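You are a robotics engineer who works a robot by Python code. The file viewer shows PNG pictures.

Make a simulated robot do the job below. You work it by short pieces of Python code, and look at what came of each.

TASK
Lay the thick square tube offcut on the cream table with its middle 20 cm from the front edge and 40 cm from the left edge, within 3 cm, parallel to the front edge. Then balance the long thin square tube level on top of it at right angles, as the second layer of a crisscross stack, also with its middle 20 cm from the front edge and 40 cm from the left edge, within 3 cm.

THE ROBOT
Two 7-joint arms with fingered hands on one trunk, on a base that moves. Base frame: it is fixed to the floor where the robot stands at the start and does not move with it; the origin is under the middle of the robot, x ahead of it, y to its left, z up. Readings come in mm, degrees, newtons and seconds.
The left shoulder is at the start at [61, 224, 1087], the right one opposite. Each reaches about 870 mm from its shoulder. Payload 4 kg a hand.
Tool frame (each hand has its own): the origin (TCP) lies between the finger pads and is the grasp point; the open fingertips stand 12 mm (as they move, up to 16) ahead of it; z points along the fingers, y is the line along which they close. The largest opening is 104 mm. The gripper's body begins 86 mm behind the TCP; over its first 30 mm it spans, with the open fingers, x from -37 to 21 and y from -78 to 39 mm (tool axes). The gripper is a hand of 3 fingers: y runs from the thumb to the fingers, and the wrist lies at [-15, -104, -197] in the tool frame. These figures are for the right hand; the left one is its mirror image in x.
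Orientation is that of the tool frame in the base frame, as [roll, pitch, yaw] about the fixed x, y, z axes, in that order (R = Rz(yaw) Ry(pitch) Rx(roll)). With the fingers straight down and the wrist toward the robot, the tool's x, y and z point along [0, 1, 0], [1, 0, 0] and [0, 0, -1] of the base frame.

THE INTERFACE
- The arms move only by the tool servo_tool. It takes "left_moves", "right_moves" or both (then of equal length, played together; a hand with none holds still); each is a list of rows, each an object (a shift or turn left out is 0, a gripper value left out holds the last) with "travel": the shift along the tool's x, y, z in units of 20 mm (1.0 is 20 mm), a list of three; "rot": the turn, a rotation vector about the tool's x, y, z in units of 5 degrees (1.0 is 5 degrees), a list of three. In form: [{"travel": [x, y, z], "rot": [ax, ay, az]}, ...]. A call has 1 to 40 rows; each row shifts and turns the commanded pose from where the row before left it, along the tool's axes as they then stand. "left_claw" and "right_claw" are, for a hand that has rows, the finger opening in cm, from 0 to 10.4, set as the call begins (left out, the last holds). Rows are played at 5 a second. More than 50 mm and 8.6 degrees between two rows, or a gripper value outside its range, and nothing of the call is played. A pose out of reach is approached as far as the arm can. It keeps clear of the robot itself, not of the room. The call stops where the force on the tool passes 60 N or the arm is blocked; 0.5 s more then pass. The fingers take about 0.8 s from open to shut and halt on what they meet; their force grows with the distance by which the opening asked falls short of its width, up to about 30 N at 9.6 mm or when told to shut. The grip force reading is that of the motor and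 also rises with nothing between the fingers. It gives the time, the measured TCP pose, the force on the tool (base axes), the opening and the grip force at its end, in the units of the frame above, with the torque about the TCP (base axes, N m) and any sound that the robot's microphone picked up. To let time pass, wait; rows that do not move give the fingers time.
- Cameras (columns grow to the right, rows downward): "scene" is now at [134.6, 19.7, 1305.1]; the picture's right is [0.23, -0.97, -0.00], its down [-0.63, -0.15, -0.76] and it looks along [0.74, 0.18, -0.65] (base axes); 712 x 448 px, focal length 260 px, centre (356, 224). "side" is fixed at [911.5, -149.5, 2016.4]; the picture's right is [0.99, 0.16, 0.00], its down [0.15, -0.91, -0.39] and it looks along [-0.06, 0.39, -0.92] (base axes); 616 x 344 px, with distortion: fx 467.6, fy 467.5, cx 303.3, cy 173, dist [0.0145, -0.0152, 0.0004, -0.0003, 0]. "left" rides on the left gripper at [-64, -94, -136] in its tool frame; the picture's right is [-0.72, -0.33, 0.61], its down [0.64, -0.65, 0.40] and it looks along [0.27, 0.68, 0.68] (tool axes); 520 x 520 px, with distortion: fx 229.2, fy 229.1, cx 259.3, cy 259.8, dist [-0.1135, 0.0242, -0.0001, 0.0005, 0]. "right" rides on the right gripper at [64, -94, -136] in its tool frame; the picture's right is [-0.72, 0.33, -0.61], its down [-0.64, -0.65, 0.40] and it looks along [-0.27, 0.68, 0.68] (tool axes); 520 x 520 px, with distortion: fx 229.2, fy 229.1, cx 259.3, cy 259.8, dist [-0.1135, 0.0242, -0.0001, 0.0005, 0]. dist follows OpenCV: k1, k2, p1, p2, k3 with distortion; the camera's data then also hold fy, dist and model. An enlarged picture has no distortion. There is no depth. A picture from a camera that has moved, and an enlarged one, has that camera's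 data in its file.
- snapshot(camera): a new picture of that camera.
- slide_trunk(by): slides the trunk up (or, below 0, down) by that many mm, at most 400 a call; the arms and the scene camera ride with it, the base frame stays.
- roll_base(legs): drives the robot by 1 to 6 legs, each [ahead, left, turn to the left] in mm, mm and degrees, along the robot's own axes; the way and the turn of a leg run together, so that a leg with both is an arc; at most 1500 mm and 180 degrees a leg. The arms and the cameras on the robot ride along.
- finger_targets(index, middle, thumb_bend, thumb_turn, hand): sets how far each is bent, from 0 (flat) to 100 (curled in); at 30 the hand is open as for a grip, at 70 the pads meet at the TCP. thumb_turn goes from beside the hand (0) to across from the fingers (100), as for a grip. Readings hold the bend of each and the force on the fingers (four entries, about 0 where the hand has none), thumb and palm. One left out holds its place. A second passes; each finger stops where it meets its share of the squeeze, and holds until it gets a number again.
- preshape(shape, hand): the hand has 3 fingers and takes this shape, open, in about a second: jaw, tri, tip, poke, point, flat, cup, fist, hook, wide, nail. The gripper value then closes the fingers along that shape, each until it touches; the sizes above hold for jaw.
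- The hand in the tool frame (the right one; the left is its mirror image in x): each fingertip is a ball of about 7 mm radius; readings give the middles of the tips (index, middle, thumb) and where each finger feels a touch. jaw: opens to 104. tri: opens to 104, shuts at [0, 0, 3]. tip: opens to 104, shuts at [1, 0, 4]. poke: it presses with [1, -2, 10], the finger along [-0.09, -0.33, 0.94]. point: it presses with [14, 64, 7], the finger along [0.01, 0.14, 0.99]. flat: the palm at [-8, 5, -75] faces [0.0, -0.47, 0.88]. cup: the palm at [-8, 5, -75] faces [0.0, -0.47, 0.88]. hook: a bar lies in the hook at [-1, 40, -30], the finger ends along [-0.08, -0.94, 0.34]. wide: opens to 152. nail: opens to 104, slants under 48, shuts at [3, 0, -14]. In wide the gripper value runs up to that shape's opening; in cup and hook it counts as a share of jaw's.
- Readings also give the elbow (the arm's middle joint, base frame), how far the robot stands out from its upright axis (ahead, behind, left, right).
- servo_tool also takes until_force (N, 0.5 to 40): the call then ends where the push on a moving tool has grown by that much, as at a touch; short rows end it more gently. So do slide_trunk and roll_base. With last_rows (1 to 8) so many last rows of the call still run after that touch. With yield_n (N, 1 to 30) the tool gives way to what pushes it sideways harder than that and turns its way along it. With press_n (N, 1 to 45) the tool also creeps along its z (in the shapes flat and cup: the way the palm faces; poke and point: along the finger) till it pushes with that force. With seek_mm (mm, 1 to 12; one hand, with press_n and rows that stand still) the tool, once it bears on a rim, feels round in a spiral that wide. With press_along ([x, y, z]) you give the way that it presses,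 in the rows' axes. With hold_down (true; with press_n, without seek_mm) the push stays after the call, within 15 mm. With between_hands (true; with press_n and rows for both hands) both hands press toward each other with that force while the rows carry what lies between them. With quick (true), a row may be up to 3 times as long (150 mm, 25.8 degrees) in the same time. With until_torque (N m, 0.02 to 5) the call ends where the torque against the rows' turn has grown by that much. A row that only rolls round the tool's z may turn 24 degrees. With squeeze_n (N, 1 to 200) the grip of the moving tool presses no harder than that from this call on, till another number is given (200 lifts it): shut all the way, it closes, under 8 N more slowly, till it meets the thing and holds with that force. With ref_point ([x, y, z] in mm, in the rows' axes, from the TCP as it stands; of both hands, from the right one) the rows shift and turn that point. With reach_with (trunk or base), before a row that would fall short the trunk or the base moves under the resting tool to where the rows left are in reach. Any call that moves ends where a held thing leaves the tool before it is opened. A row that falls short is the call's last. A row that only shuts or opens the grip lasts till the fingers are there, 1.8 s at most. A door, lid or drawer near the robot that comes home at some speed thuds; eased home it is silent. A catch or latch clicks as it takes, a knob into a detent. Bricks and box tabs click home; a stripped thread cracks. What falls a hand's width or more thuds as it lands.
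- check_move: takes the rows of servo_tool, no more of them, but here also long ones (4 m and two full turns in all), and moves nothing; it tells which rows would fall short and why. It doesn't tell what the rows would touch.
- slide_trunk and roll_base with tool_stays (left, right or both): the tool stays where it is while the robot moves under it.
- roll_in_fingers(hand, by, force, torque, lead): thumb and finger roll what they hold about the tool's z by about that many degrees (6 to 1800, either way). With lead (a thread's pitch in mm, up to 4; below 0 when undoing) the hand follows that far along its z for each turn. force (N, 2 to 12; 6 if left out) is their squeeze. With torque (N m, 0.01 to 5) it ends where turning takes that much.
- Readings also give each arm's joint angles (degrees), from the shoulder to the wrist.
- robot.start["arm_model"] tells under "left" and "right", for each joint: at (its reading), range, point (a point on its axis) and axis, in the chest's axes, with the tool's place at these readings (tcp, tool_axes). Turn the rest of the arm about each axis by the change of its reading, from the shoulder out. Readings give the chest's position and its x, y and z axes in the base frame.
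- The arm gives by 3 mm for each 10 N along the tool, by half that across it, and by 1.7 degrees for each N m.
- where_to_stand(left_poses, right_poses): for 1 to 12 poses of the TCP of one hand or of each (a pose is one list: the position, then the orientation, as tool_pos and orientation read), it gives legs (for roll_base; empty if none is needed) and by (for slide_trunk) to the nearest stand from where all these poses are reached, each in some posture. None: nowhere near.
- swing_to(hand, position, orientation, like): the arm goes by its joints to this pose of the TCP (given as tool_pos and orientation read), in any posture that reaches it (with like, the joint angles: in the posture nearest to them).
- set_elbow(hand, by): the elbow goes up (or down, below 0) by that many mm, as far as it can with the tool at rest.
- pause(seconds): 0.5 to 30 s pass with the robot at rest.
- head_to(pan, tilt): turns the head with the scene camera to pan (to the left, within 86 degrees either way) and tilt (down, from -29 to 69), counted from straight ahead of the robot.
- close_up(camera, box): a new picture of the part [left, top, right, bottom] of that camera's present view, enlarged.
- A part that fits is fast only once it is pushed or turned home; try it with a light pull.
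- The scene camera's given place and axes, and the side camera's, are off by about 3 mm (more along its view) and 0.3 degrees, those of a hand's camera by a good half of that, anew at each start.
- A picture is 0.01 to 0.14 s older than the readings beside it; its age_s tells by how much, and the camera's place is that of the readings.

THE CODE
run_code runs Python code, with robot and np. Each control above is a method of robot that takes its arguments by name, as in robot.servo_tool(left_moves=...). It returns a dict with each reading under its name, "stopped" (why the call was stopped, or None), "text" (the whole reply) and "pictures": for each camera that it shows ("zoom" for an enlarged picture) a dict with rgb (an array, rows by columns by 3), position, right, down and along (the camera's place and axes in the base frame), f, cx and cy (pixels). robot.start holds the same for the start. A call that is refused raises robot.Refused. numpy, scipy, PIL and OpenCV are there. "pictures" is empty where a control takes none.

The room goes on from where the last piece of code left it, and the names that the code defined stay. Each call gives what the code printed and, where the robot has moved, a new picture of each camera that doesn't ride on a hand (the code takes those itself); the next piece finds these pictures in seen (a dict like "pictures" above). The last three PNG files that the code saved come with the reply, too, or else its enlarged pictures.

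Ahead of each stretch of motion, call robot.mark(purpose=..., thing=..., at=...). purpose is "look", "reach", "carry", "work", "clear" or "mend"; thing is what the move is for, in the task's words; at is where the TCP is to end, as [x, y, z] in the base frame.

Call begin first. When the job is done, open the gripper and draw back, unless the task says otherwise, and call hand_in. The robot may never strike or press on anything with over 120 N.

Request:
begin()

```text
The code runs in /workdir/runs/start0.
t: 0.0
left_tool_pos: [366.4, 420.7, 1009.6]
left_orientation: [-179.9, 0.0, 90.0]
left_force: [-0.2, -0.6, 0.6]
left_ft_torque: [-0.01, 0.05, 0.02]
left_width: 103.5
left_finger_force: 0.1
left_shape: jaw
left_bend: [30.0, 30.0, 30.0, 97.0]
left_finger forces: [0.0, 0.1, 0.0, 0.0, 0.0, 0.0]
left_fingertips: [[-5.0, 58.1, 2.4], [11.7, 59.1, 3.5], [0.5, -58.9, 2.1]]
left_joint angles: [-26.2, 74.4, 57.5, 132.1, 86.3, -88.3, 23.4]
left_elbow: [8.0, 538.1, 1034.4]
right_tool_pos: [558.6, -371.6, 1010.0]
right_orientation: [-180.0, 0.0, 90.0]
right_force: [0.7, -0.3, -0.5]
right_ft_torque: [0.0, -0.01, -0.01]
right_width: 103.5
right_finger_force: 0.1
right_shape: jaw
right_bend: [30.0, 30.0, 30.0, 97.0]
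right_finger forces: [0.0, 0.0, 0.0, 0.0, 0.1, 0.0]
right_fingertips: [[6.6, 58.0, 2.8], [-10.6, 59.2, 4.4], [0.2, -59.0, 2.1]]
right_joint angles: [41.9, 89.0, -22.2, 109.0, -100.7, 73.9, -147.0]
right_elbow: [177.1, -531.7, 1117.3]
trunk travel left (down, up): [-500.0, 440.0]
robot x, y, heading: [0.5, -1.9, 0.1]
stands out: [635.0, 332.0, 602.0, 596.0]
chest position: [1.4, -0.6, 1084.2]
chest axes: [[1.0, 0.0, -0.0015], [0.0, 1.0, -0.0001], [0.0015, 0.0001, 1.0]]
head pan, tilt: [13.3, 40.1]
at 0 s; pictures: scene, side
```

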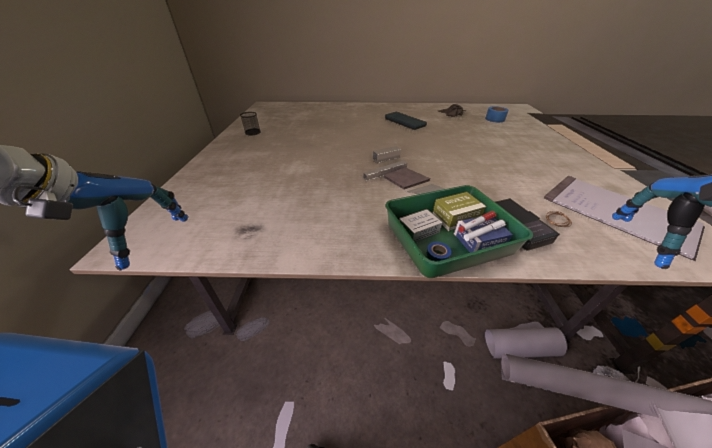

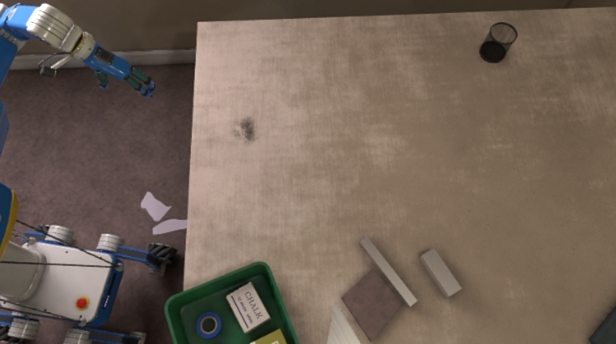

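```python
import numpy as np, cv2
from PIL import Image
print(robot.start.keys())
for k,v in robot.start['pictures'].items():
    print(k,{a:b for a,b in v.items() if a!='rgb'})
def save(p,name,sc=1):
    im=Image.fromarray(p['rgb'].astype('uint8'))
    if sc!=1: im=im.resize((int(im.width*sc),int(im.height*sc)),Image.LANCZOS)
    im.save(name)
z1=robot.close_up(camera='scene',box=[340,130,450,200])['pictures']['zoom']
z2=robot.close_up(camera='side',box=[320,220,490,344])['pictures']['zoom']
for z in (z1,z2): print({a:b for a,b in z.items() if a!='rgb'}, z['rgb'].shape)
save(z1,'z1.png');save(z2,'z2.png')
print(robot.start['arm_model'])
```

```text
dict_keys(['stopped', 'text', 't', 'left_tool_pos', 'left_orientation', 'left_force', 'left_ft_torque', 'left_width', 'left_finger_force', 'left_shape', 'left_bend', 'left_finger forces', 'left_fingertips', 'left_joint angles', 'left_elbow', 'right_tool_pos', 'right_orientation', 'right_force', 'right_ft_torque', 'right_width', 'right_finger_force', 'right_shape', 'right_bend', 'right_finger forces', 'right_fingertips', 'right_joint angles', 'right_elbow', 'trunk travel left (down, up)', 'robot x, y, heading', 'stands out', 'chest position', 'chest axes', 'head pan, tilt', 'pictures', 'arm_model'])
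scene {'position': array([ 134.6,   19.7, 1305.1]), 'right': array([ 2.302e-01, -9.731e-01, -2.000e-04]), 'down': array([-0.6281, -0.1484, -0.7638]), 'along': array([ 0.7433,  0.1759, -0.6454]), 'f': 260.3, 'cx': 356.0, 'cy': 224.0, 'age_s': 0.041}
right {'position': array([ 465.3, -308. , 1144. ]), 'right': array([ 0.3254, -0.7197,  0.6134]), 'down': array([-0.6526, -0.6403, -0.4051]), 'along': array([ 0.6843, -0.2684, -0.678 ]), 'f': 229.2, 'cx': 259.3, 'cy': 259.8, 'fy': 229.1, 'dist': array([-1.135e-01,  2.420e-02, -1.000e-04,  5.000e-04,  0.000e+00]), 'model': 'radial', 'age_s': 0.03}
left {'position': array([ 270.3,  357.5, 1144.8]), 'right': array([-0.3278, -0.7192, -0.6126]), 'down': array([-0.6538,  0.6408, -0.4024]), 'along': array([ 0.6819,  0.2686, -0.6803]), 'f': 229.2, 'cx': 259.3, 'cy': 259.8, 'fy': 229.1, 'dist': array([-1.135e-01,  2.420e-02, -1.000e-04,  5.000e-04,  0.000e+00]), 'model': 'radial', 'age_s': 0.051}
side {'position': array([ 911.5, -149.5, 2016.4]), 'right': array([0.9866, 0.163 , 0.    ]), 'down': array([ 0.1499, -0.9073, -0.3928]), 'along': array([-0.0641,  0.3876, -0.9196]), 'f': 467.6, 'cx': 303.3, 'cy': 173.0, 'fy': 467.5, 'dist': array([ 0.0145, -0.0152,  0.0004, -0.0003,  0.    ]), 'model': 'radial', 'age_s': 0.087}
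{'position': array([ 134.6,   19.7, 1305.1]), 'right': array([ 2.302e-01, -9.731e-01, -2.000e-04]), 'down': array([-0.6281, -0.1484, -0.7638]), 'along': array([ 0.7433,  0.1759, -0.6454]), 'f': 1665.8, 'cx': 106.4, 'cy': 601.6, 'age_s': 0.041} (448, 712, 3)
{'position': array([ 911.5, -149.5, 2016.4]), 'right': array([0.9866, 0.163 , 0.    ]), 'down': array([ 0.1499, -0.9073, -0.3928]), 'along': array([-0.0641,  0.3876, -0.9196]), 'f': 1308.6, 'cx': 23.8, 'cy': -131.2, 'age_s': 0.087} (346, 616, 3)
{'left': {'at': [-26.18, 74.42, 57.5, 132.05, 86.25, -88.26, 23.45], 'range': [[-66.0, 170.0], [-23.0, 147.0], [-147.0, 147.0], [2.0, 144.0], [-164.0, 164.0], [-115.0, 115.0], [-172.0, 172.0]], 'point': [[68.4, 154.8, 1.0], [59.3, 224.2, 3.0], [36.4, 315.1, -17.7], [6.8, 536.8, -50.5], [94.2, 523.5, 9.2], [257.3, 436.9, 124.3], [290.4, 436.9, 80.5]], 'axis': [[0.0004, -0.9553, -0.2957], [0.898, 0.1304, -0.4202], [0.2385, -0.9469, 0.2158], [0.5588, -0.0479, -0.8279], [-0.7495, 0.398, -0.529], [-0.3176, -0.9173, -0.2402], [-0.6034, 0.0001, 0.7975]], 'slides': [False, False, False, False, False, False, False], 'tcp': [362.1, 421.7, -72.7], 'tool_axes': [[0.0003, 1.0, 0.0001], [1.0, -0.0003, 0.0019], [0.0019, 0.0001, -1.0]]}, 'right': {'at': [41.94, 89.05, -22.21, 109.01, -100.65, 73.94, -147.05], 'range': [[-66.0, 170.0], [-23.0, 147.0], [-147.0, 147.0], [2.0, 144.0], [-164.0, 164.0], [-115.0, 115.0], [-172.0, 172.0]], 'point': [[68.4, -155.2, 0.9], [82.2, -223.6, 6.0], [102.2, -317.3, 11.8], [176.6, -529.5, 34.2], [274.5, -501.6, 66.2], [450.8, -387.9, 124.2], [484.0, -387.9, 80.3]], 'axis': [[-0.0004, -0.9554, 0.2954], [-0.7429, -0.1974, -0.6397], [0.208, -0.9763, 0.0597], [-0.3083, -0.0075, 0.9513], [0.8098, 0.5226, 0.2666], [-0.4335, 0.8393, -0.3282], [0.6038, 0.0002, -0.7971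]], 'slides': [False, False, False, False, False, False, False], 'tcp': [555.7, -372.7, -72.8], 'tool_axes': [[0.0001, 1.0, 0.0003], [1.0, -0.0001, 0.0025], [0.0025, 0.0003, -1.0]]}}
at 0 s; pictures: z1.png, z2.png
```

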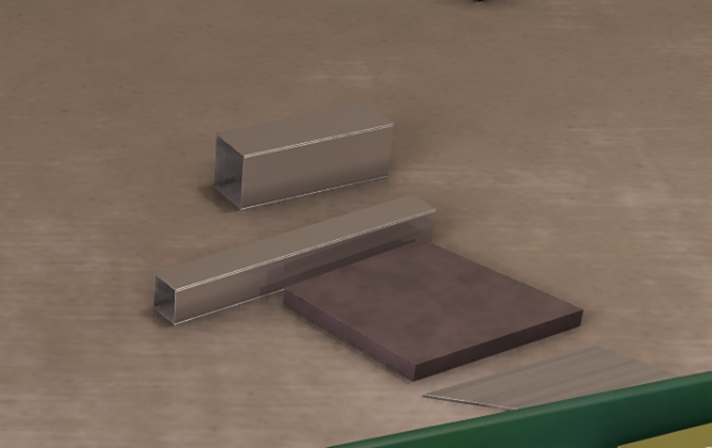

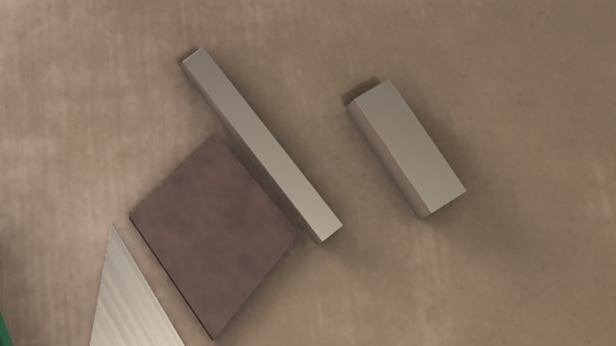

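```python
def ray(p,u,v):
    if 'dist' in p and p.get('dist') is not None:
        K=np.array([[p['f'],0,p['cx']],[0,p.get('fy',p['f']),p['cy']],[0,0,1]])
        x,y=cv2.undistortPointsIter(np.array([[[u,v]]],float),K,np.array(p['dist']),None,None,(3,100,1e-9))[0,0]
    else:
        x,y=(u-p['cx'])/p['f'],(v-p['cy'])/p['f']
    d=np.array(p['right'])*x+np.array(p['down'])*y+np.array(p['along'])
    return np.array(p['position'],float),d/np.linalg.norm(d)
def onz(p,u,v,z):
    o,d=ray(p,u,v); return o+d*(z-o[2])/d[2]
def tri(*obs):
    A=np.zeros((3,3));b=np.zeros(3);rs=[ray(*o) for o in obs]
    for o,d in rs:
        M=np.eye(3)-np.outer(d,d);A+=M;b+=M@o
    x=np.linalg.solve(A,b)
    return x,[round(float(np.linalg.norm(np.cross(x-o,d))),1) for o,d in rs]
def proj(p,X):
    X=np.atleast_2d(X)-np.array(p['position'])
    c=np.stack([X@np.array(p['right']),X@np.array(p['down']),X@np.array(p['along'])],1)
    K=np.array([[p['f'],0,p['cx']],[0,p.get('fy',p['f']),p['cy']],[0,0,1]])
    return cv2.projectPoints(c,np.zeros(3),np.zeros(3),K,np.array(p.get('dist',np.zeros(5)),float))[0][:,0]
np.set_printoptions(precision=1,suppress=True)
print(tri((z1,244,156),(z2,349,107)))
print(tri((z1,217,134),(z2,388,80)))
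print(tri((z1,394,125),(z2,431,214)))
print(tri((z1,175,290),(z2,182,62)))
print(tri((z1,155,276),(z2,202,47)))
print(tri((z1,436,210),(z2,322,241)))
print(tri((z1,415,366),(z2,130,216)))
print(tri((z1,423,396),(z2,112,224)))
a=robot.close_up(camera='scene',box=[50,235,130,290])['pictures']['zoom']
b=robot.close_up(camera='side',box=[160,0,260,56])['pictures']['zoom']
c=robot.close_up(camera='side',box=[345,228,475,316])['pictures']['zoom']
save(a,'a.png');save(b,'b.png');save(c,'c.png',2)
```

```text
(array([1163.6,  169. ,  817.1]), [0.3, 0.3])
(array([1198. ,  197. ,  815.7]), [3.4, 3.4])
(array([1243. ,   80.9,  814.3]), [3.3, 3.3])
(array([1007.6,  186.8,  801.8]), [3.2, 3.2])
(array([1024.9,  203.9,  800.2]), [4.2, 4.2])
(array([1150.9,   43.2,  800.3]), [3.8, 3.8])
(array([978.1,  39.1, 787.6]), [3.5, 3.5])
(array([963.3,  31.5, 777.4]), [2.9, 2.9])
at 0 s; pictures: a.png, b.png, c.png
```

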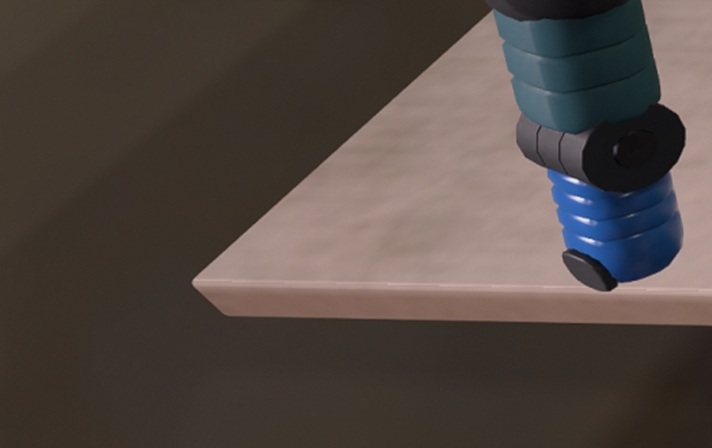

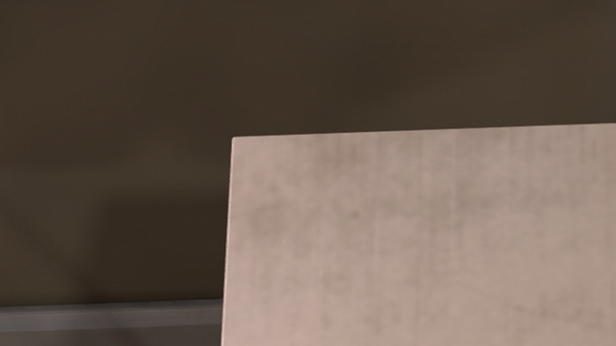

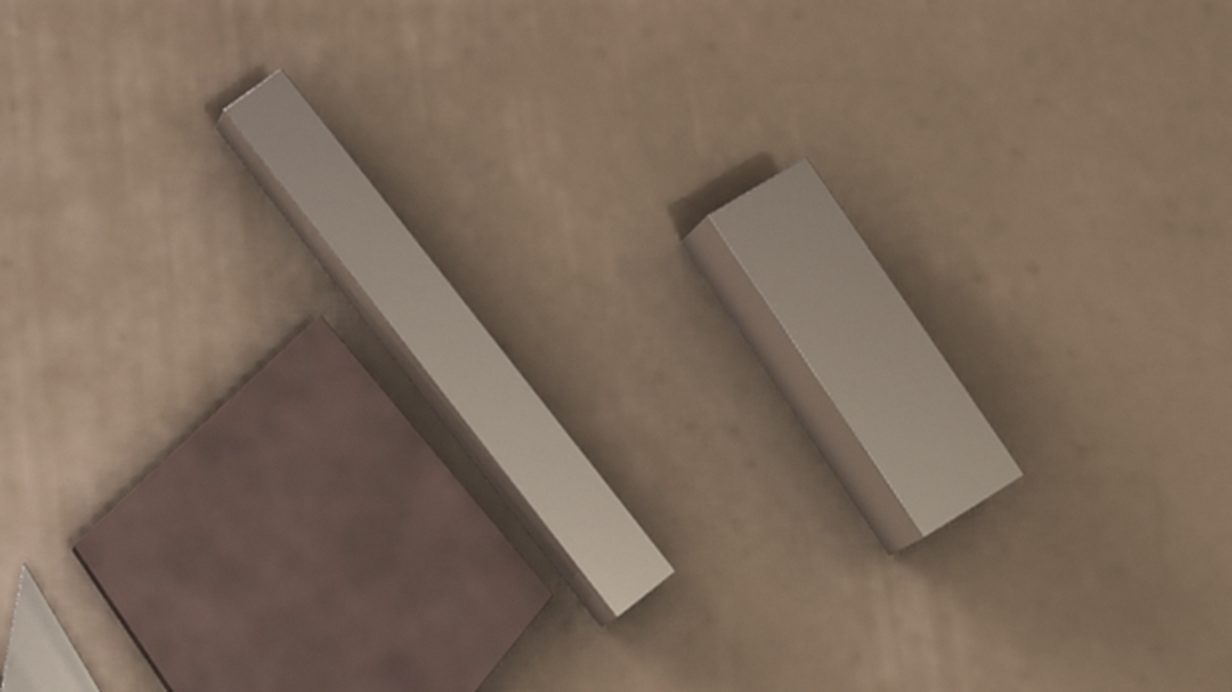

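```python
print('corner',tri((a,192,281),(b,232.5,137)))
S=robot.start['pictures']
c2=lambda u,v:(c,(u+.5)/2-.5,(v+.5)/2-.5)
print('thick top NL',tri((z1,244,156),c2(710,214)))
print('thick top FL',tri((z1,217,134),c2(806,158)))
print('thick top NR',tri((z1,394,125),c2(923,538)))
print('thick bot NL',tri((z1,241,209),c2(682,241)))
print('thick bot NR',tri((z1,388,177),c2(892,555)))
print('thin top NL',tri((z1,175,290),c2(224,110)))
print('thin top FL',tri((z1,155,276),c2(281,69)))
print('thin top NR',tri((z1,436,210),c2(616,616)))
print('thin bot NL',tri((z1,174,325),c2(217,123)))
for zt in (775,):
    print('side')
    for uv in [(198,22),(183,285),(500,10.5),(615,7.5)]:
        print(onz(S['side'],*uv,zt))
    print('scene')
    for uv in [(71,271),(400,276),(700,283),(254,101),(530,104)]:
        print(onz(S['scene'],*uv,zt))
    print([onz(b,*uv,zt) for uv in [(232.5,137),(221,345),(615,123.5)]])
    print([onz(a,*uv,zt) for uv in [(192,281),(711,291),(492,10)]])
    print('thick');
    for uv in [(710,214),(806,158),(1022,475),(923,538)]: print(onz(*c2(*uv),zt+40))
    print('thin');
    for uv in [(224,110),(281,69),(675,572),(616,616)]: print(onz(*c2(*uv),zt+25))
    print('plate');
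    for uv in [(323,316),(552,594),(74,548)]: print(onz(*c2(*uv),zt+12))
    print('thick scene');
    for uv in [(244,156),(217,134),(394,125)]: print(onz(z1,*uv,zt+40))
    for uv in [(241,209),(388,177)]: print(onz(z1,*uv,zt))
    print('thin scene');
    for uv in [(175,290),(155,276),(436,210)]: print(onz(z1,*uv,zt+25))
    print(onz(z1,174,325,zt))
    for uv in [(285,290),(415,366),(583,310)]: print(onz(z1,*uv,zt+12))
save(S['scene'],'scene.png',2);save(S['side'],'side.png',2)
```

```text
corner (array([391.6, 851.2, 777.9]), [3.5, 3.5])
thick top NL (array([1168.9,  174. ,  815.7]), [4.1, 4.1])
thick top FL (array([1199.2,  197.9,  815.4]), [4.2, 4.2])
thick top NR (array([1242.8,   81.2,  814.5]), [3.6, 3.6])
thick bot NL (array([1168.4,  173.8,  777.3]), [3.9, 3.9])
thick bot NR (array([1243.7,   81.4,  775.4]), [3.8, 3.8])
thin top NL (array([1008.1,  187.3,  801.6]), [3.5, 3.5])
thin top FL (array([1025.7,  204.2,  799.7]), [4.4, 4.4])
thin top NR (array([1150.7,   43.2,  800.4]), [3.8, 3.8])
thin bot NL (array([1008.1,  188.1,  777.6]), [4.4, 4.4])
side
[388.3 858.1 775. ]
[566.6   8.3 775. ]
[1383.8 1071.9  775. ]
[1768.5 1148.7  775. ]
scene
[390.4 841.9 775. ]
[570.9   7.6 775. ]
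[ 720.6 -720.8  775. ]
[1905.1 1189.   775. ]
[2278.6 -714.1  775. ]
[array([387.7, 857.5, 775. ]), array([416.2, 723. , 775. ]), array([590.6, 900.4, 775. ])]
[array([393.6, 850. , 775. ]), array([428.6, 684.3, 775. ]), array([518.5, 876.6, 775. ])]
thick
[1169.2  178.4  815. ]
[1199.4  202.4  815. ]
[1273.4  109.8  815. ]
[1242.9   84.7  815. ]
thin
[1008.2  191.3  800. ]
[1025.6  208.6  800. ]
[1168.9   63.9  800. ]
[1151.2   47.   800. ]
plate
[1050.   130.4  787. ]
[1132.8   52.7  787. ]
[978.   41.9 787. ]
thick scene
[1168.3  169.9  815. ]
[1197.7  193.6  815. ]
[1239.9   77.5  815. ]
[1171.   170.3  775. ]
[1242.8   77.6  775. ]
thin scene
[1009.3  184.1  800. ]
[1023.2  199.4  800. ]
[1149.9   39.5  800. ]
[1010.6  184.3  775. ]
[1047.5  122.1  787. ]
[977.9  35.7 787. ]
[1065.1  -57.8  787. ]
at 0 s; pictures: scene.png, side.png
```

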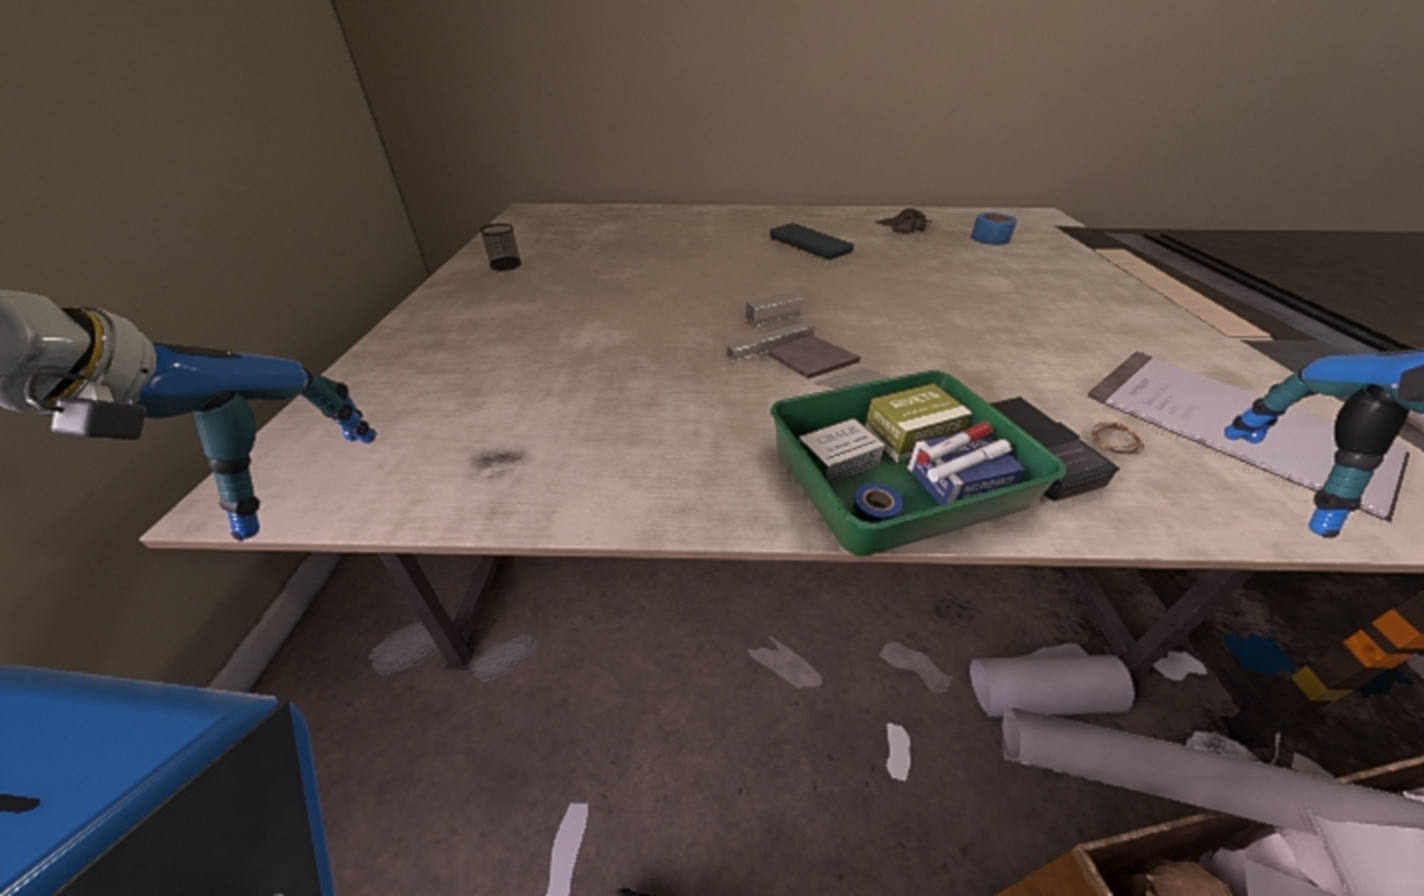

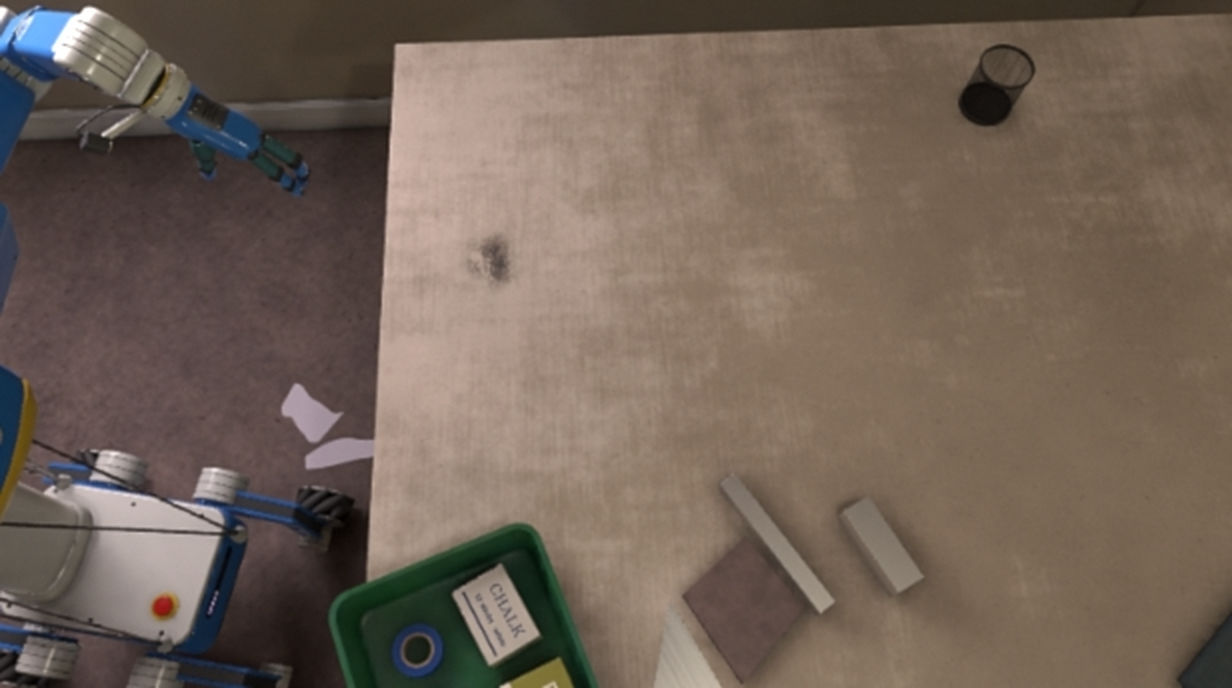

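```python
th=np.radians(11.9); N=np.array([np.cos(th),np.sin(th)]); Rr=np.array([np.sin(th),-np.cos(th)]); C0=np.array([390.5,853.])
TG=C0+200*N+400*Rr; print(TG)
def tb(p): p=np.array(p[:2])-C0; return np.array([p@Rr,p@N])
P=lambda x,y,z,t:[x,y,z,180,0,90+t]
thick=P(1221,140,797,38.5); thin=P(1088,124,792,44.8)
pl1=P(*TG,797,11.9); pl2=P(*TG,832,101.9); pl2b=P(*TG,832,-78.1)
for nm,kw in [('L thick',dict(left_poses=[thick])),('R thick',dict(right_poses=[thick])),('L thick+pl',dict(left_poses=[thick,pl1])),('R thick+pl',dict(right_poses=[thick,pl1])),('R all',dict(right_poses=[thick,pl1,thin,pl2])),('L all',dict(left_poses=[thick,pl1,thin,pl2])),('L allb',dict(left_poses=[thick,pl1,thin,pl2b])),('both',dict(left_poses=[thick,pl1],right_poses=[thin,pl2])),('R thin',dict(right_poses=[thin,pl2]))]:
    try: print(nm,robot.where_to_stand(**kw)['text'])
    except Exception as e: print(nm,e)
for uv in [(228,333),(568,335),(240,290)]:
    q=onz(S['scene'],*uv,0); print(q,tb(q))
for uv in [(190,277),(620,286)]:
    q=onz(S['scene'],*uv,740); print(q,tb(q))
d=robot.close_up(camera='side',box=[0,130,220,344])['pictures']['zoom'];save(d,'d.png',2)
save(S['left'],'l.png',1.5);save(S['right'],'r.png',1.5)
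```

```text
[668.7 502.8]
L thick legs: [[375.0, 75.0, 0.0], [0.0, 0.0, -60.0]]
by: -100.0
R thick legs: [[375.0, 75.0, 0.0], [0.0, 0.0, 60.0]]
by: -100.0
L thick+pl legs: [[375.0, 0.0, 0.0], [0.0, 0.0, -60.0]]
by: 0.0
R thick+pl legs: [[375.0, 75.0, 0.0], [0.0, 0.0, 60.0]]
by: -100.0
R all legs: [[375.0, 75.0, 0.0], [0.0, 0.0, 60.0]]
by: 0.0
L all legs: [[375.0, 0.0, 0.0], [0.0, 0.0, -60.0]]
by: 0.0
L allb legs: [[375.0, 75.0, 0.0], [0.0, 0.0, -60.0]]
by: 0.0
both legs: None
by: None
R thin legs: [[375.0, 150.0, 0.0], [0.0, 0.0, 15.0]]
by: -100.0
[631.  820.6   0. ] [ 81.3 228.6]
[1025.4 -893.9    0. ] [1840.3  261. ]
[883.5 909.4   0. ] [ 46.5 494.1]
[465.3 560.4 740. ] [301.7  12.8]
[ 699.5 -558.3  740. ] [1444.6   11.3]
at 0 s; pictures: scene, side, d.png, l.png, r.png
```

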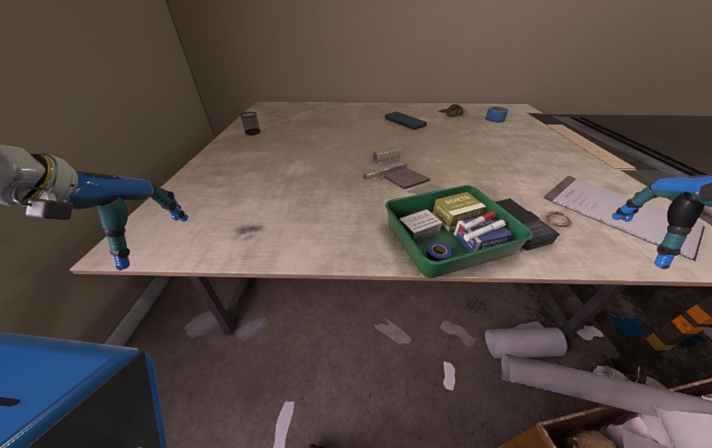

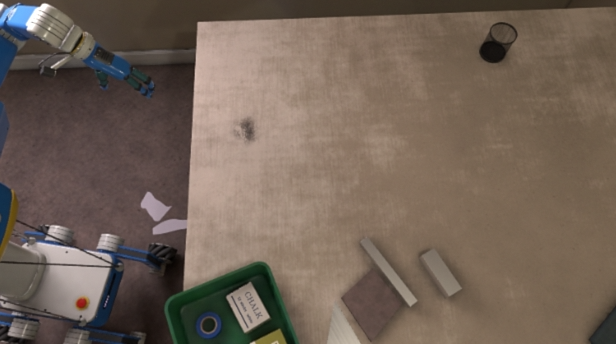

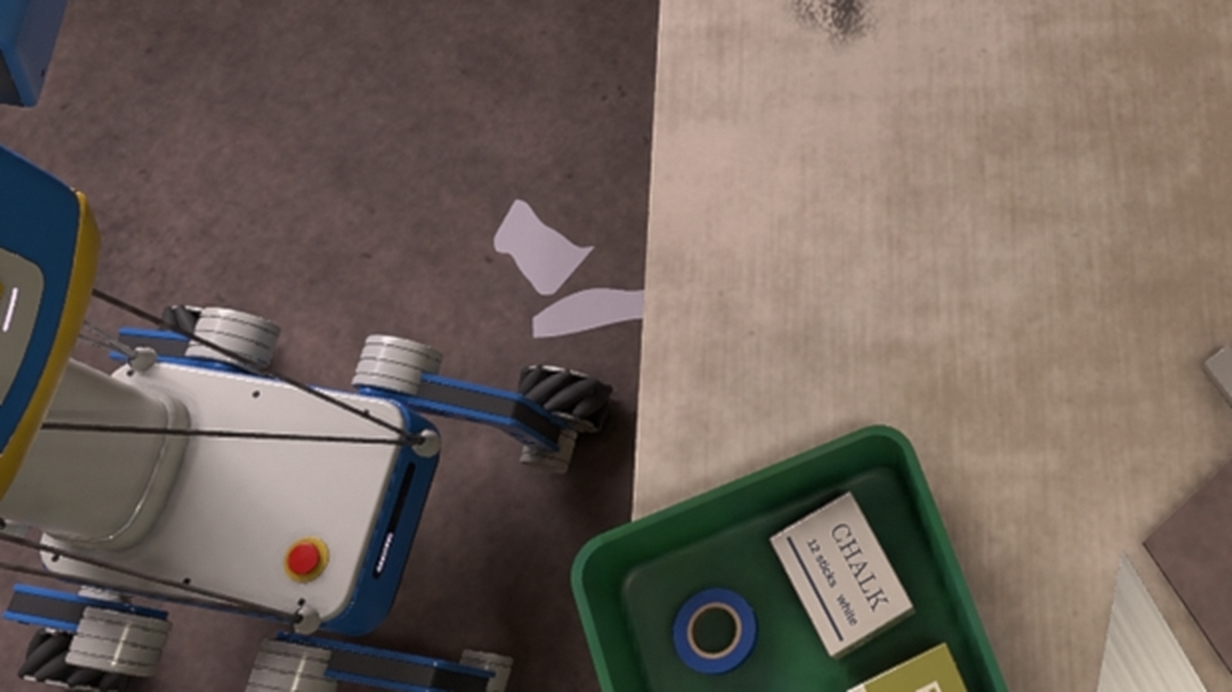

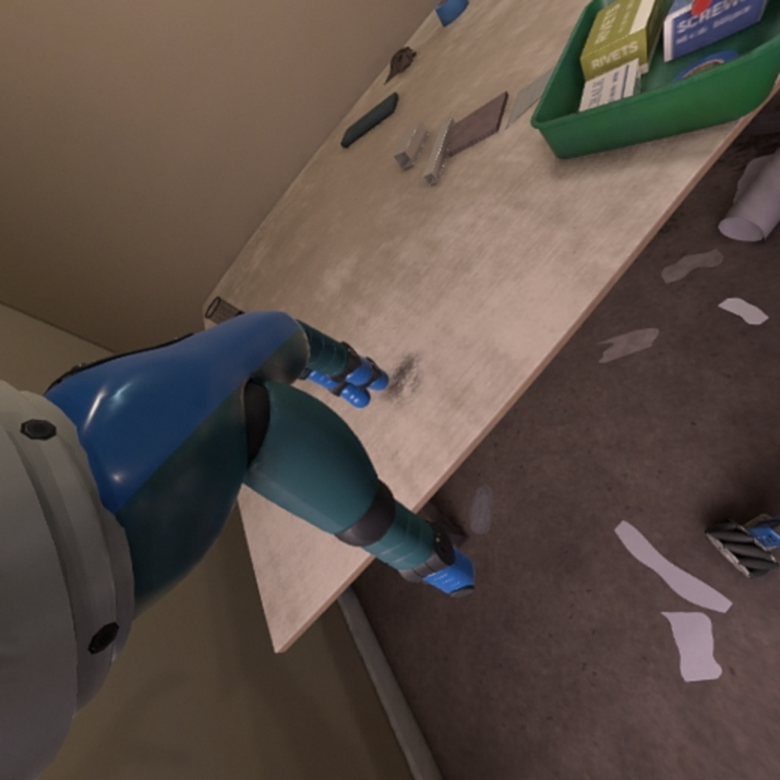

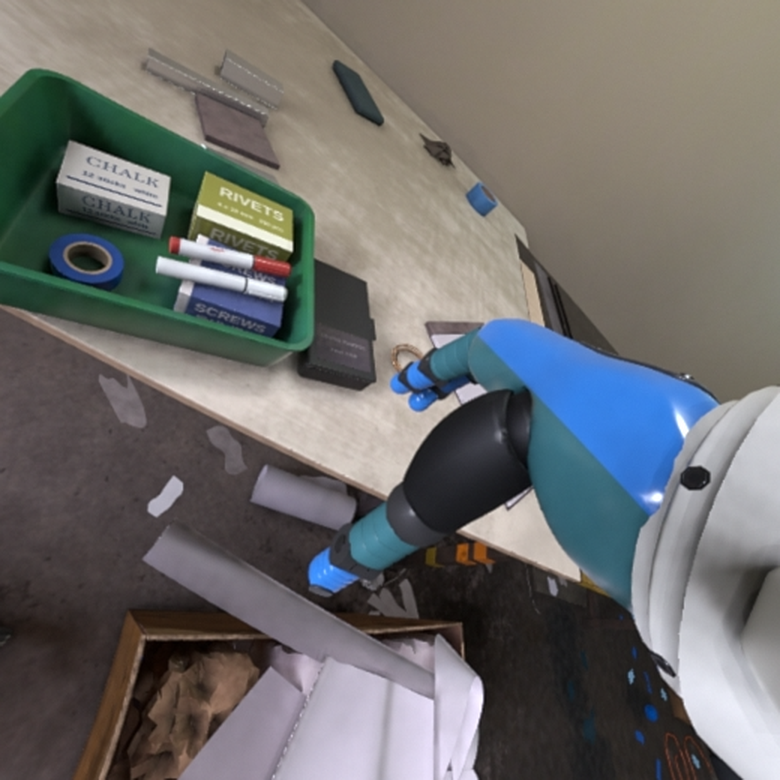

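```python
d2=lambda u,v:(d,(u+.5)/2-.5,(v+.5)/2-.5)
e=robot.close_up(camera='side',box=[0,0,240,220])['pictures']['zoom'];save(e,'e.png',2.5)
print('tray corners')
for s1,s2 in [((386,203),(263,263)),((430,274),(166,301))]:
    x,r=tri((S['scene'],*s1),(S['side'],*s2)); print(x,r,tb(x))
for z in (200,250,300,350): print(z,[onz(*d2(*uv),z) for uv in [(425,440),(305,620),(140,358),(185,420),(130,545),(305,555)]])
print('wheel',onz(*d2(612,400),60),onz(*d2(565,385),120),onz(*d2(60,665),100))
for z in (800,900,1000,1100,1200): print(z,[onz(*d2(*uv),z) for uv in [(98,240),(45,425),(0,500),(92,290)]])
for z in (500,600,700,800,900): print('cab',z,[onz(S['scene'],*uv,z) for uv in [(146,351),(0,334)]],onz(*d2(35,103),z))
print('box',[onz(S['scene'],*uv,z) for uv in [(538,425)] for z in (200,300,400)], onz(S['scene'],503,365,40),onz(S['scene'],488,343,50))
```

```text
tray corners
[770.9  80.8 852.9] [2.4, 2.4] [834.1 213. ]
[549.3 -50.5 829.7] [7.6, 7.6] [916.8 -31. ]
200 [array([142.7, 112.9, 200. ]), array([  72.2, -108.6,  200. ]), array([-234.1,  152.9,  200. ]), array([-150.7,   88.9,  200. ]), array([-158.7,  -61.6,  200. ]), array([ 47. , -39.2, 200. ])]
250 [array([163.8, 105.7, 250. ]), array([  95.3, -109.7,  250. ]), array([-202.5,  144.5,  250. ]), array([-121.5,   82.4,  250. ]), array([-129.2,  -64. ,  250. ]), array([ 70.8, -42.2, 250. ])]
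300 [array([185. ,  98.4, 300. ]), array([ 118.4, -110.8,  300. ]), array([-171. ,  136.2,  300. ]), array([-92.2,  75.8, 300. ]), array([-99.8, -66.5, 300. ]), array([ 94.6, -45.2, 300. ])]
350 [array([206.2,  91.2, 350. ]), array([ 141.5, -112. ,  350. ]), array([-139.5,  127.9,  350. ]), array([-63. ,  69.2, 350. ]), array([-70.3, -68.9, 350. ]), array([118.4, -48.3, 350. ])]
wheel [308.  223.3  60. ] [262.3 220.9 120. ] [-245.5 -203.5  100. ]
800 [array([ 69.4, 144.5, 800. ]), array([ 90.2, -12.1, 800. ]), array([ 79.7, -74.4, 800. ]), array([ 82.1, 101.8, 800. ])]
900 [array([138.6, 120.3, 900. ]), array([157.7, -23.4, 900. ]), array([148.1, -80.6, 900. ]), array([150.3,  81.1, 900. ])]
1000 [array([ 207.9,   96.2, 1000. ]), array([ 225.2,  -34.7, 1000. ]), array([ 216.5,  -86.8, 1000. ]), array([ 218.5,   60.5, 1000. ])]
1100 [array([ 277.1,   72. , 1100. ]), array([ 292.8,  -46. , 1100. ]), array([ 284.8,  -92.9, 1100. ]), array([ 286.7,   39.8, 1100. ])]
1200 [array([ 346.3,   47.8, 1200. ]), array([ 360.3,  -57.3, 1200. ]), array([ 353.2,  -99.1, 1200. ]), array([ 354.8,   19.1, 1200. ])]
cab 500 [array([333.2, 722.5, 500. ]), array([ 270.2, 1220.9,  500. ])] [-270.   356.6  500. ]
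cab 600 [array([308.6, 635.2, 600. ]), array([ 253.4, 1071.7,  600. ])] [-192.1  323.2  600. ]
cab 700 [array([283.9, 547.9, 700. ]), array([236.5, 922.5, 700. ])] [-114.2  289.8  700. ]
cab 800 [array([259.2, 460.6, 800. ]), array([219.7, 773.3, 800. ])] [-36.3 256.5 800. ]
cab 900 [array([234.5, 373.3, 900. ]), array([202.8, 624.1, 900. ])] [ 41.6 223.1 900. ]
box [array([ 509.6, -534.1,  200. ]), array([ 475.7, -484. ,  300. ]), array([ 441.8, -433.9,  400. ])] [ 771.3 -522.6   40. ] [ 857.5 -466.6   50. ]
at 0 s; pictures: e.png
```

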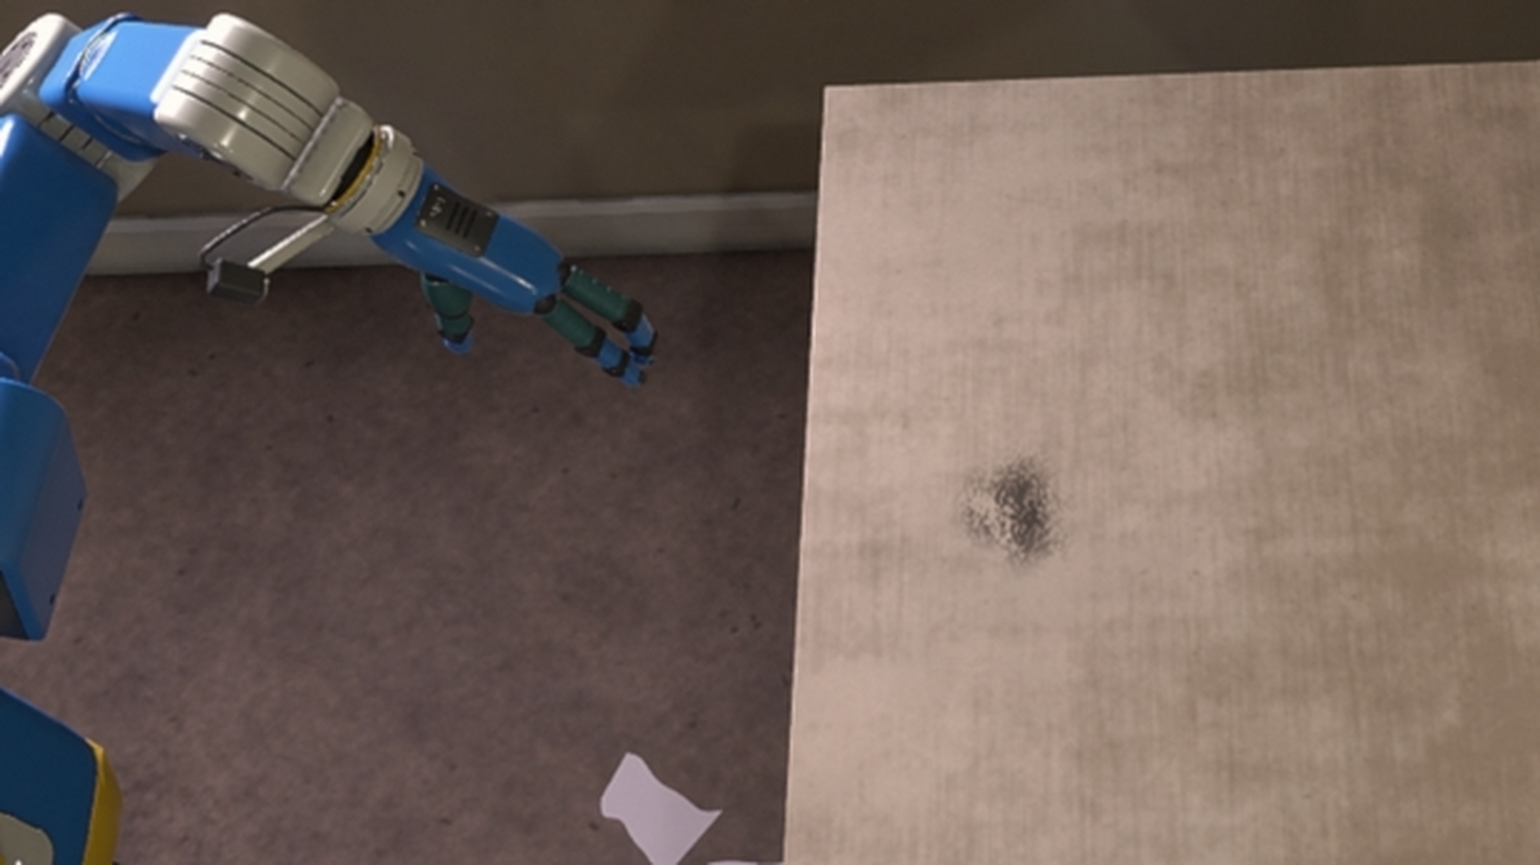

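```python
from scipy.spatial.transform import Rotation as Ro
from scipy.optimize import least_squares
AM=robot.start['arm_model']
def rod(a,t):
    K=np.array([[0,-a[2],a[1]],[a[2],0,-a[0]],[-a[1],a[0],0]]);return np.eye(3)+np.sin(t)*K+(1-np.cos(t))*K@K
def fk(h,q,pts=False):
    m=AM[h];R=np.eye(3);t=np.zeros(3);ps=[]
    for i in range(7):
        a=np.array(m['axis'][i]);a=a/np.linalg.norm(a);p=np.array(m['point'][i])
        ps.append(R@p+t)
        Ri=rod(a,np.radians(q[i]-m['at'][i]));t=R@(p-Ri@p)+t;R=R@Ri
    T=R@np.array(m['tcp'])+t;A=R@np.array(m['tool_axes']).T
    return (T,A,ps) if pts else (T,A)
def RM(o): return Ro.from_euler('xyz',o,degrees=True).as_matrix()
def ik(h,pose,stand,q0,w=0.02):
    x,y,hd,dz=stand;Rb=RM([0,0,hd]);p=Rb.T@(np.array(pose[:3])-[x,y,1084+dz]);R=Rb.T@RM(pose[3:])
    rg=np.array(AM[h]['range']);q0=np.clip(q0,rg[:,0]+3.1,rg[:,1]-3.1)
    def f(q):
        T,A=fk(h,q);return np.r_[T-p,200*Ro.from_matrix(A@R.T).as_rotvec(),w*(q-q0)]
    s=least_squares(f,q0,bounds=(rg[:,0]+3,rg[:,1]-3),max_nfev=60)
    return s.x,np.linalg.norm(s.fun[:6])
def stand(u,v,hd,dz=0):
    p=C0+u*Rr+v*N;return (p[0],p[1],hd,dz)
up=lambda p,dz:[p[0],p[1],p[2]+dz]+list(p[3:])
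q0=np.array(AM['right']['at'])
for st in [(758,-175,60,0),(700,-175,60,0),(700,-190,60,0),(650,-175,60,0),(650,-175,50,0),(700,-175,50,0),(700,-190,70,0),(650,-190,70,0),(750,-200,70,0),(700,-175,60,-50)]:
    s=stand(*st);print(st,np.array(s));q=q0
    for nm,p in [('thick up',up(thick,70)),('thick',thick),('pl1',pl1),('thin',thin),('pl2',pl2)]:
        q,er=ik('right',p,s,q);T,A,ps=fk('right',q,True);el=RM([0,0,s[2]])@ps[3]+[s[0],s[1],1084+s[3]]
        print('  ',nm,q,round(er,1),el)
```

```text
(758, -175, 60, 0) [375.6  75.2  60.    0. ]
   thick up [ -11.2   95.4   -0.4   77.2  -90.    43.4 -169. ] 10.3 [ 888.1 -127.  1111.1]
   thick [  -1.2   93.2  -19.4   75.   -89.7   34.  -169. ] 8.7 [ 895.1 -115.7 1092.1]
   pl1 [  71.8   30.1  -76.2  104.3 -131.4  112.   -48.9] 0.0 [ 822.8  270.6 1023.3]
   thin [  52.8  117.8  -96.2  107.6 -101.7   11.5 -146. ] 0.1 [ 858.9 -135.5 1201.9]
   pl2 [  80.9   58.4  -87.   118.1 -121.5   45.6 -131. ] 0.0 [ 905.2  169.  1119.7]
(700, -175, 60, 0) [363.6 132.   60.    0. ]
   thick up [ 115.8  115.4 -144.    81.2  -83.6   28.5 -169. ] 28.6 [ 859.8  -71.5 1174.9]
   thick [ -18.4   94.4   -6.1   75.6  -89.7   30.5 -169. ] 23.1 [ 869.7  -83.  1102.1]
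   pl1 [  72.4   38.   -80.3  117.3 -127.9  112.   -41.3] 0.1 [ 841.2  300.6 1039.9]
   thin [  16.5  121.9  -71.7  103.9 -161.    -5.2  -82.2] 0.1 [ 840.5  -65.  1231.1]
   pl2 [  72.7   67.3  -80.8  128.7 -124.8   48.6 -131.7] 0.0 [ 912.   170.  1105.8]
(700, -190, 60, 0) [348.9 128.9  60.    0. ]
   thick up [ -24.4   96.1    9.1   75.   -90.3   39.6 -169. ] 29.6 [ 852.1  -88.4 1118.7]
   thick [ -10.8   94.5  -13.5   72.9  -89.7   30.4 -169. ] 27.4 [ 861.   -75.8 1099.2]
   pl1 [  70.3   39.6  -78.1  116.8 -130.1  112.   -44.7] 0.0 [ 833.4  286.8 1033. ]
   thin [   6.6  120.8  -62.1  100.1 -161.    -7.   -80.4] 0.1 [ 832.7  -59.4 1227.4]
   pl2 [  66.9   67.8  -74.2  127.  -122.3   50.2 -137.8] 0.0 [ 899.8  154.8 1087.5]
(650, -175, 60, 0) [353.3 180.9  60.    0. ]
   thick up [ 115.8  120.6 -142.3   80.8  -88.8   29.7 -169. ] 41.8 [ 836.6  -44.7 1162.5]
   thick [ -31.9   94.5    3.9   75.3  -90.    27.2 -169. ] 36.1 [ 848.5  -50.8 1109.9]
   pl1 [  72.4   44.3  -83.3  127.5 -126.8  112.   -35.9] 0.1 [ 852.3  324.2 1051.2]
   thin [  33.6  122.8  -91.8   99.6 -161.   -11.5  -87.2] 0.0 [ 820.7  -34.4 1226.5]
   pl2 [  81.3   76.3  -94.   137.  -129.5   41.8 -125.3] 0.0 [ 904.2  181.8 1149.3]
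(650, -175, 50, 0) [353.3 180.9  50.    0. ]
   thick up [  18.9   98.5  -34.8   76.8  -89.2   37.4 -169. ] 34.5 [ 844.2  -74.9 1127.2]
   thick [  26.5   94.6  -51.2   74.1  -89.4   28.3 -169. ] 32.1 [ 854.2  -62.2 1106.7]
   pl1 [  73.6   32.5  -81.7  119.3 -130.2  112.   -44. ] 0.0 [ 835.1  289.9 1034.9]
   thin [ -36.8  122.5  -15.7   95.2 -161.    -9.6  -79.8] 0.1 [ 822.6  -49.9 1222.8]
   pl2 [ -63.   144.    53.8  131.7 -128.2   14.9 -119.6] 72.3 [ 840.1   93.4 1243.8]
(700, -175, 50, 0) [363.6 132.   50.    0. ]
   thick up [  31.9   95.4  -44.6   76.3  -89.4   40.3 -169. ] 21.3 [ 867.2 -104.2 1120.4]
   thick [  34.5   91.3  -55.8   73.4  -89.5   31.4 -169. ] 19.6 [ 875.1  -92.2 1098.9]
   pl1 [  73.2   25.5  -78.4  108.5 -132.6  112.   -49.8] 0.0 [ 820.4  267.2 1021.6]
   thin [  57.5  109.8  -94.3  102.3  -85.6   15.5 -167.3] 0.1 [ 833.6 -135.5 1179.4]
   pl2 [  79.4   53.4  -84.1  120.1 -120.7   46.9 -136.4] 0.0 [ 895.4  156.  1104.5]
(700, -190, 70, 0) [348.9 128.9  70.    0. ]
   thick up [ 105.8  129.3 -132.8   80.2  -89.4   31.5 -169. ] 39.8 [ 838.8  -52.3 1155.2]
   thick [  96.4  119.5 -144.    78.5  -78.4   12.9 -169. ] 39.2 [ 860.4  -13.9 1171.8]
   pl1 [ 108.2   45.3 -122.5  124.8 -107.9   78.3  -20.6] 0.0 [ 774.3  370.1 1222.6]
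   thin [  80.1  135.9 -129.1  103.9  -89.7   11.1 -169. ] 18.5 [ 800.6  -84.7 1191.4]
   pl2 [  85.4   83.9 -101.2  134.8 -129.9   38.1 -122.2] 0.0 [ 896.2  186.7 1169.5]
(650, -190, 70, 0) [338.6 177.8  70.    0. ]
   thick up [  98.7  131.3 -130.    80.1  -89.4   27.7 -169. ] 53.9 [ 818.2  -15.  1162.5]
   thick [  95.2  123.  -144.    77.8  -81.4   11.7 -169. ] 51.9 [ 840.2   17.4 1169.6]
   pl1 [ 103.1   52.9 -119.6  134.5 -114.2   84.9  -17.3] 0.0 [ 801.4  392.1 1204.2]
   thin [  58.9  130.3 -123.8   93.7 -161.   -17.5  -90.6] 0.0 [ 806.1   -3.5 1221.1]
   pl2 [ 118.5   84.1 -143.5  141.  -149.6   27.  -100.8] 0.1 [ 862.9  223.7 1243.7]
(750, -200, 70, 0) [349.5  77.9  70.    0. ]
   thick up [ 118.7  125.7 -141.9   77.1  -89.2   34.3 -169. ] 28.9 [ 855.4  -80.6 1147.2]
   thick [  95.2  112.8 -144.    76.9  -72.4   12.3 -169. ] 31.3 [ 875.6  -31.5 1176.8]
   pl1 [ 113.2   37.8 -127.7  114.  -100.9   70.   -26.2] 0.0 [ 734.2  339.4 1239.3]
   thin [  90.8  133.4 -132.7  101.9  -89.6   17.2 -169. ] 6.1 [ 816.6 -126.7 1171.5]
   pl2 [  90.5   75.9 -104.5  125.3 -124.9   35.5 -123.5] 0.0 [ 884.5  181.1 1176.1]
(700, -175, 60, -50) [363.6 132.   60.  -50. ]
   thick up [ 121.1  119.7 -137.1   81.7  -88.6   40.1 -169. ] 30.3 [ 851.4  -86.4 1116. ]
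   thick [ 110.1  112.6 -144.    80.9  -80.5   23.2 -169. ] 28.5 [ 865.3  -60.8 1130.1]
   pl1 [ 125.3   30.2 -124.7  119.1  -93.1   67.4  -27.5] 0.0 [ 723.7  332.5 1242.5]
   thin [  86.6  131.  -119.   108.2  -89.7   24.7 -169. ] 10.6 [ 798.  -138.7 1135.1]
   pl2 [  95.3   70.6  -97.5  130.2 -116.1   40.9 -127.8] 0.0 [ 898.1  173.1 1142.7]
at 0 s; pictures: none, as the robot has not moved
```

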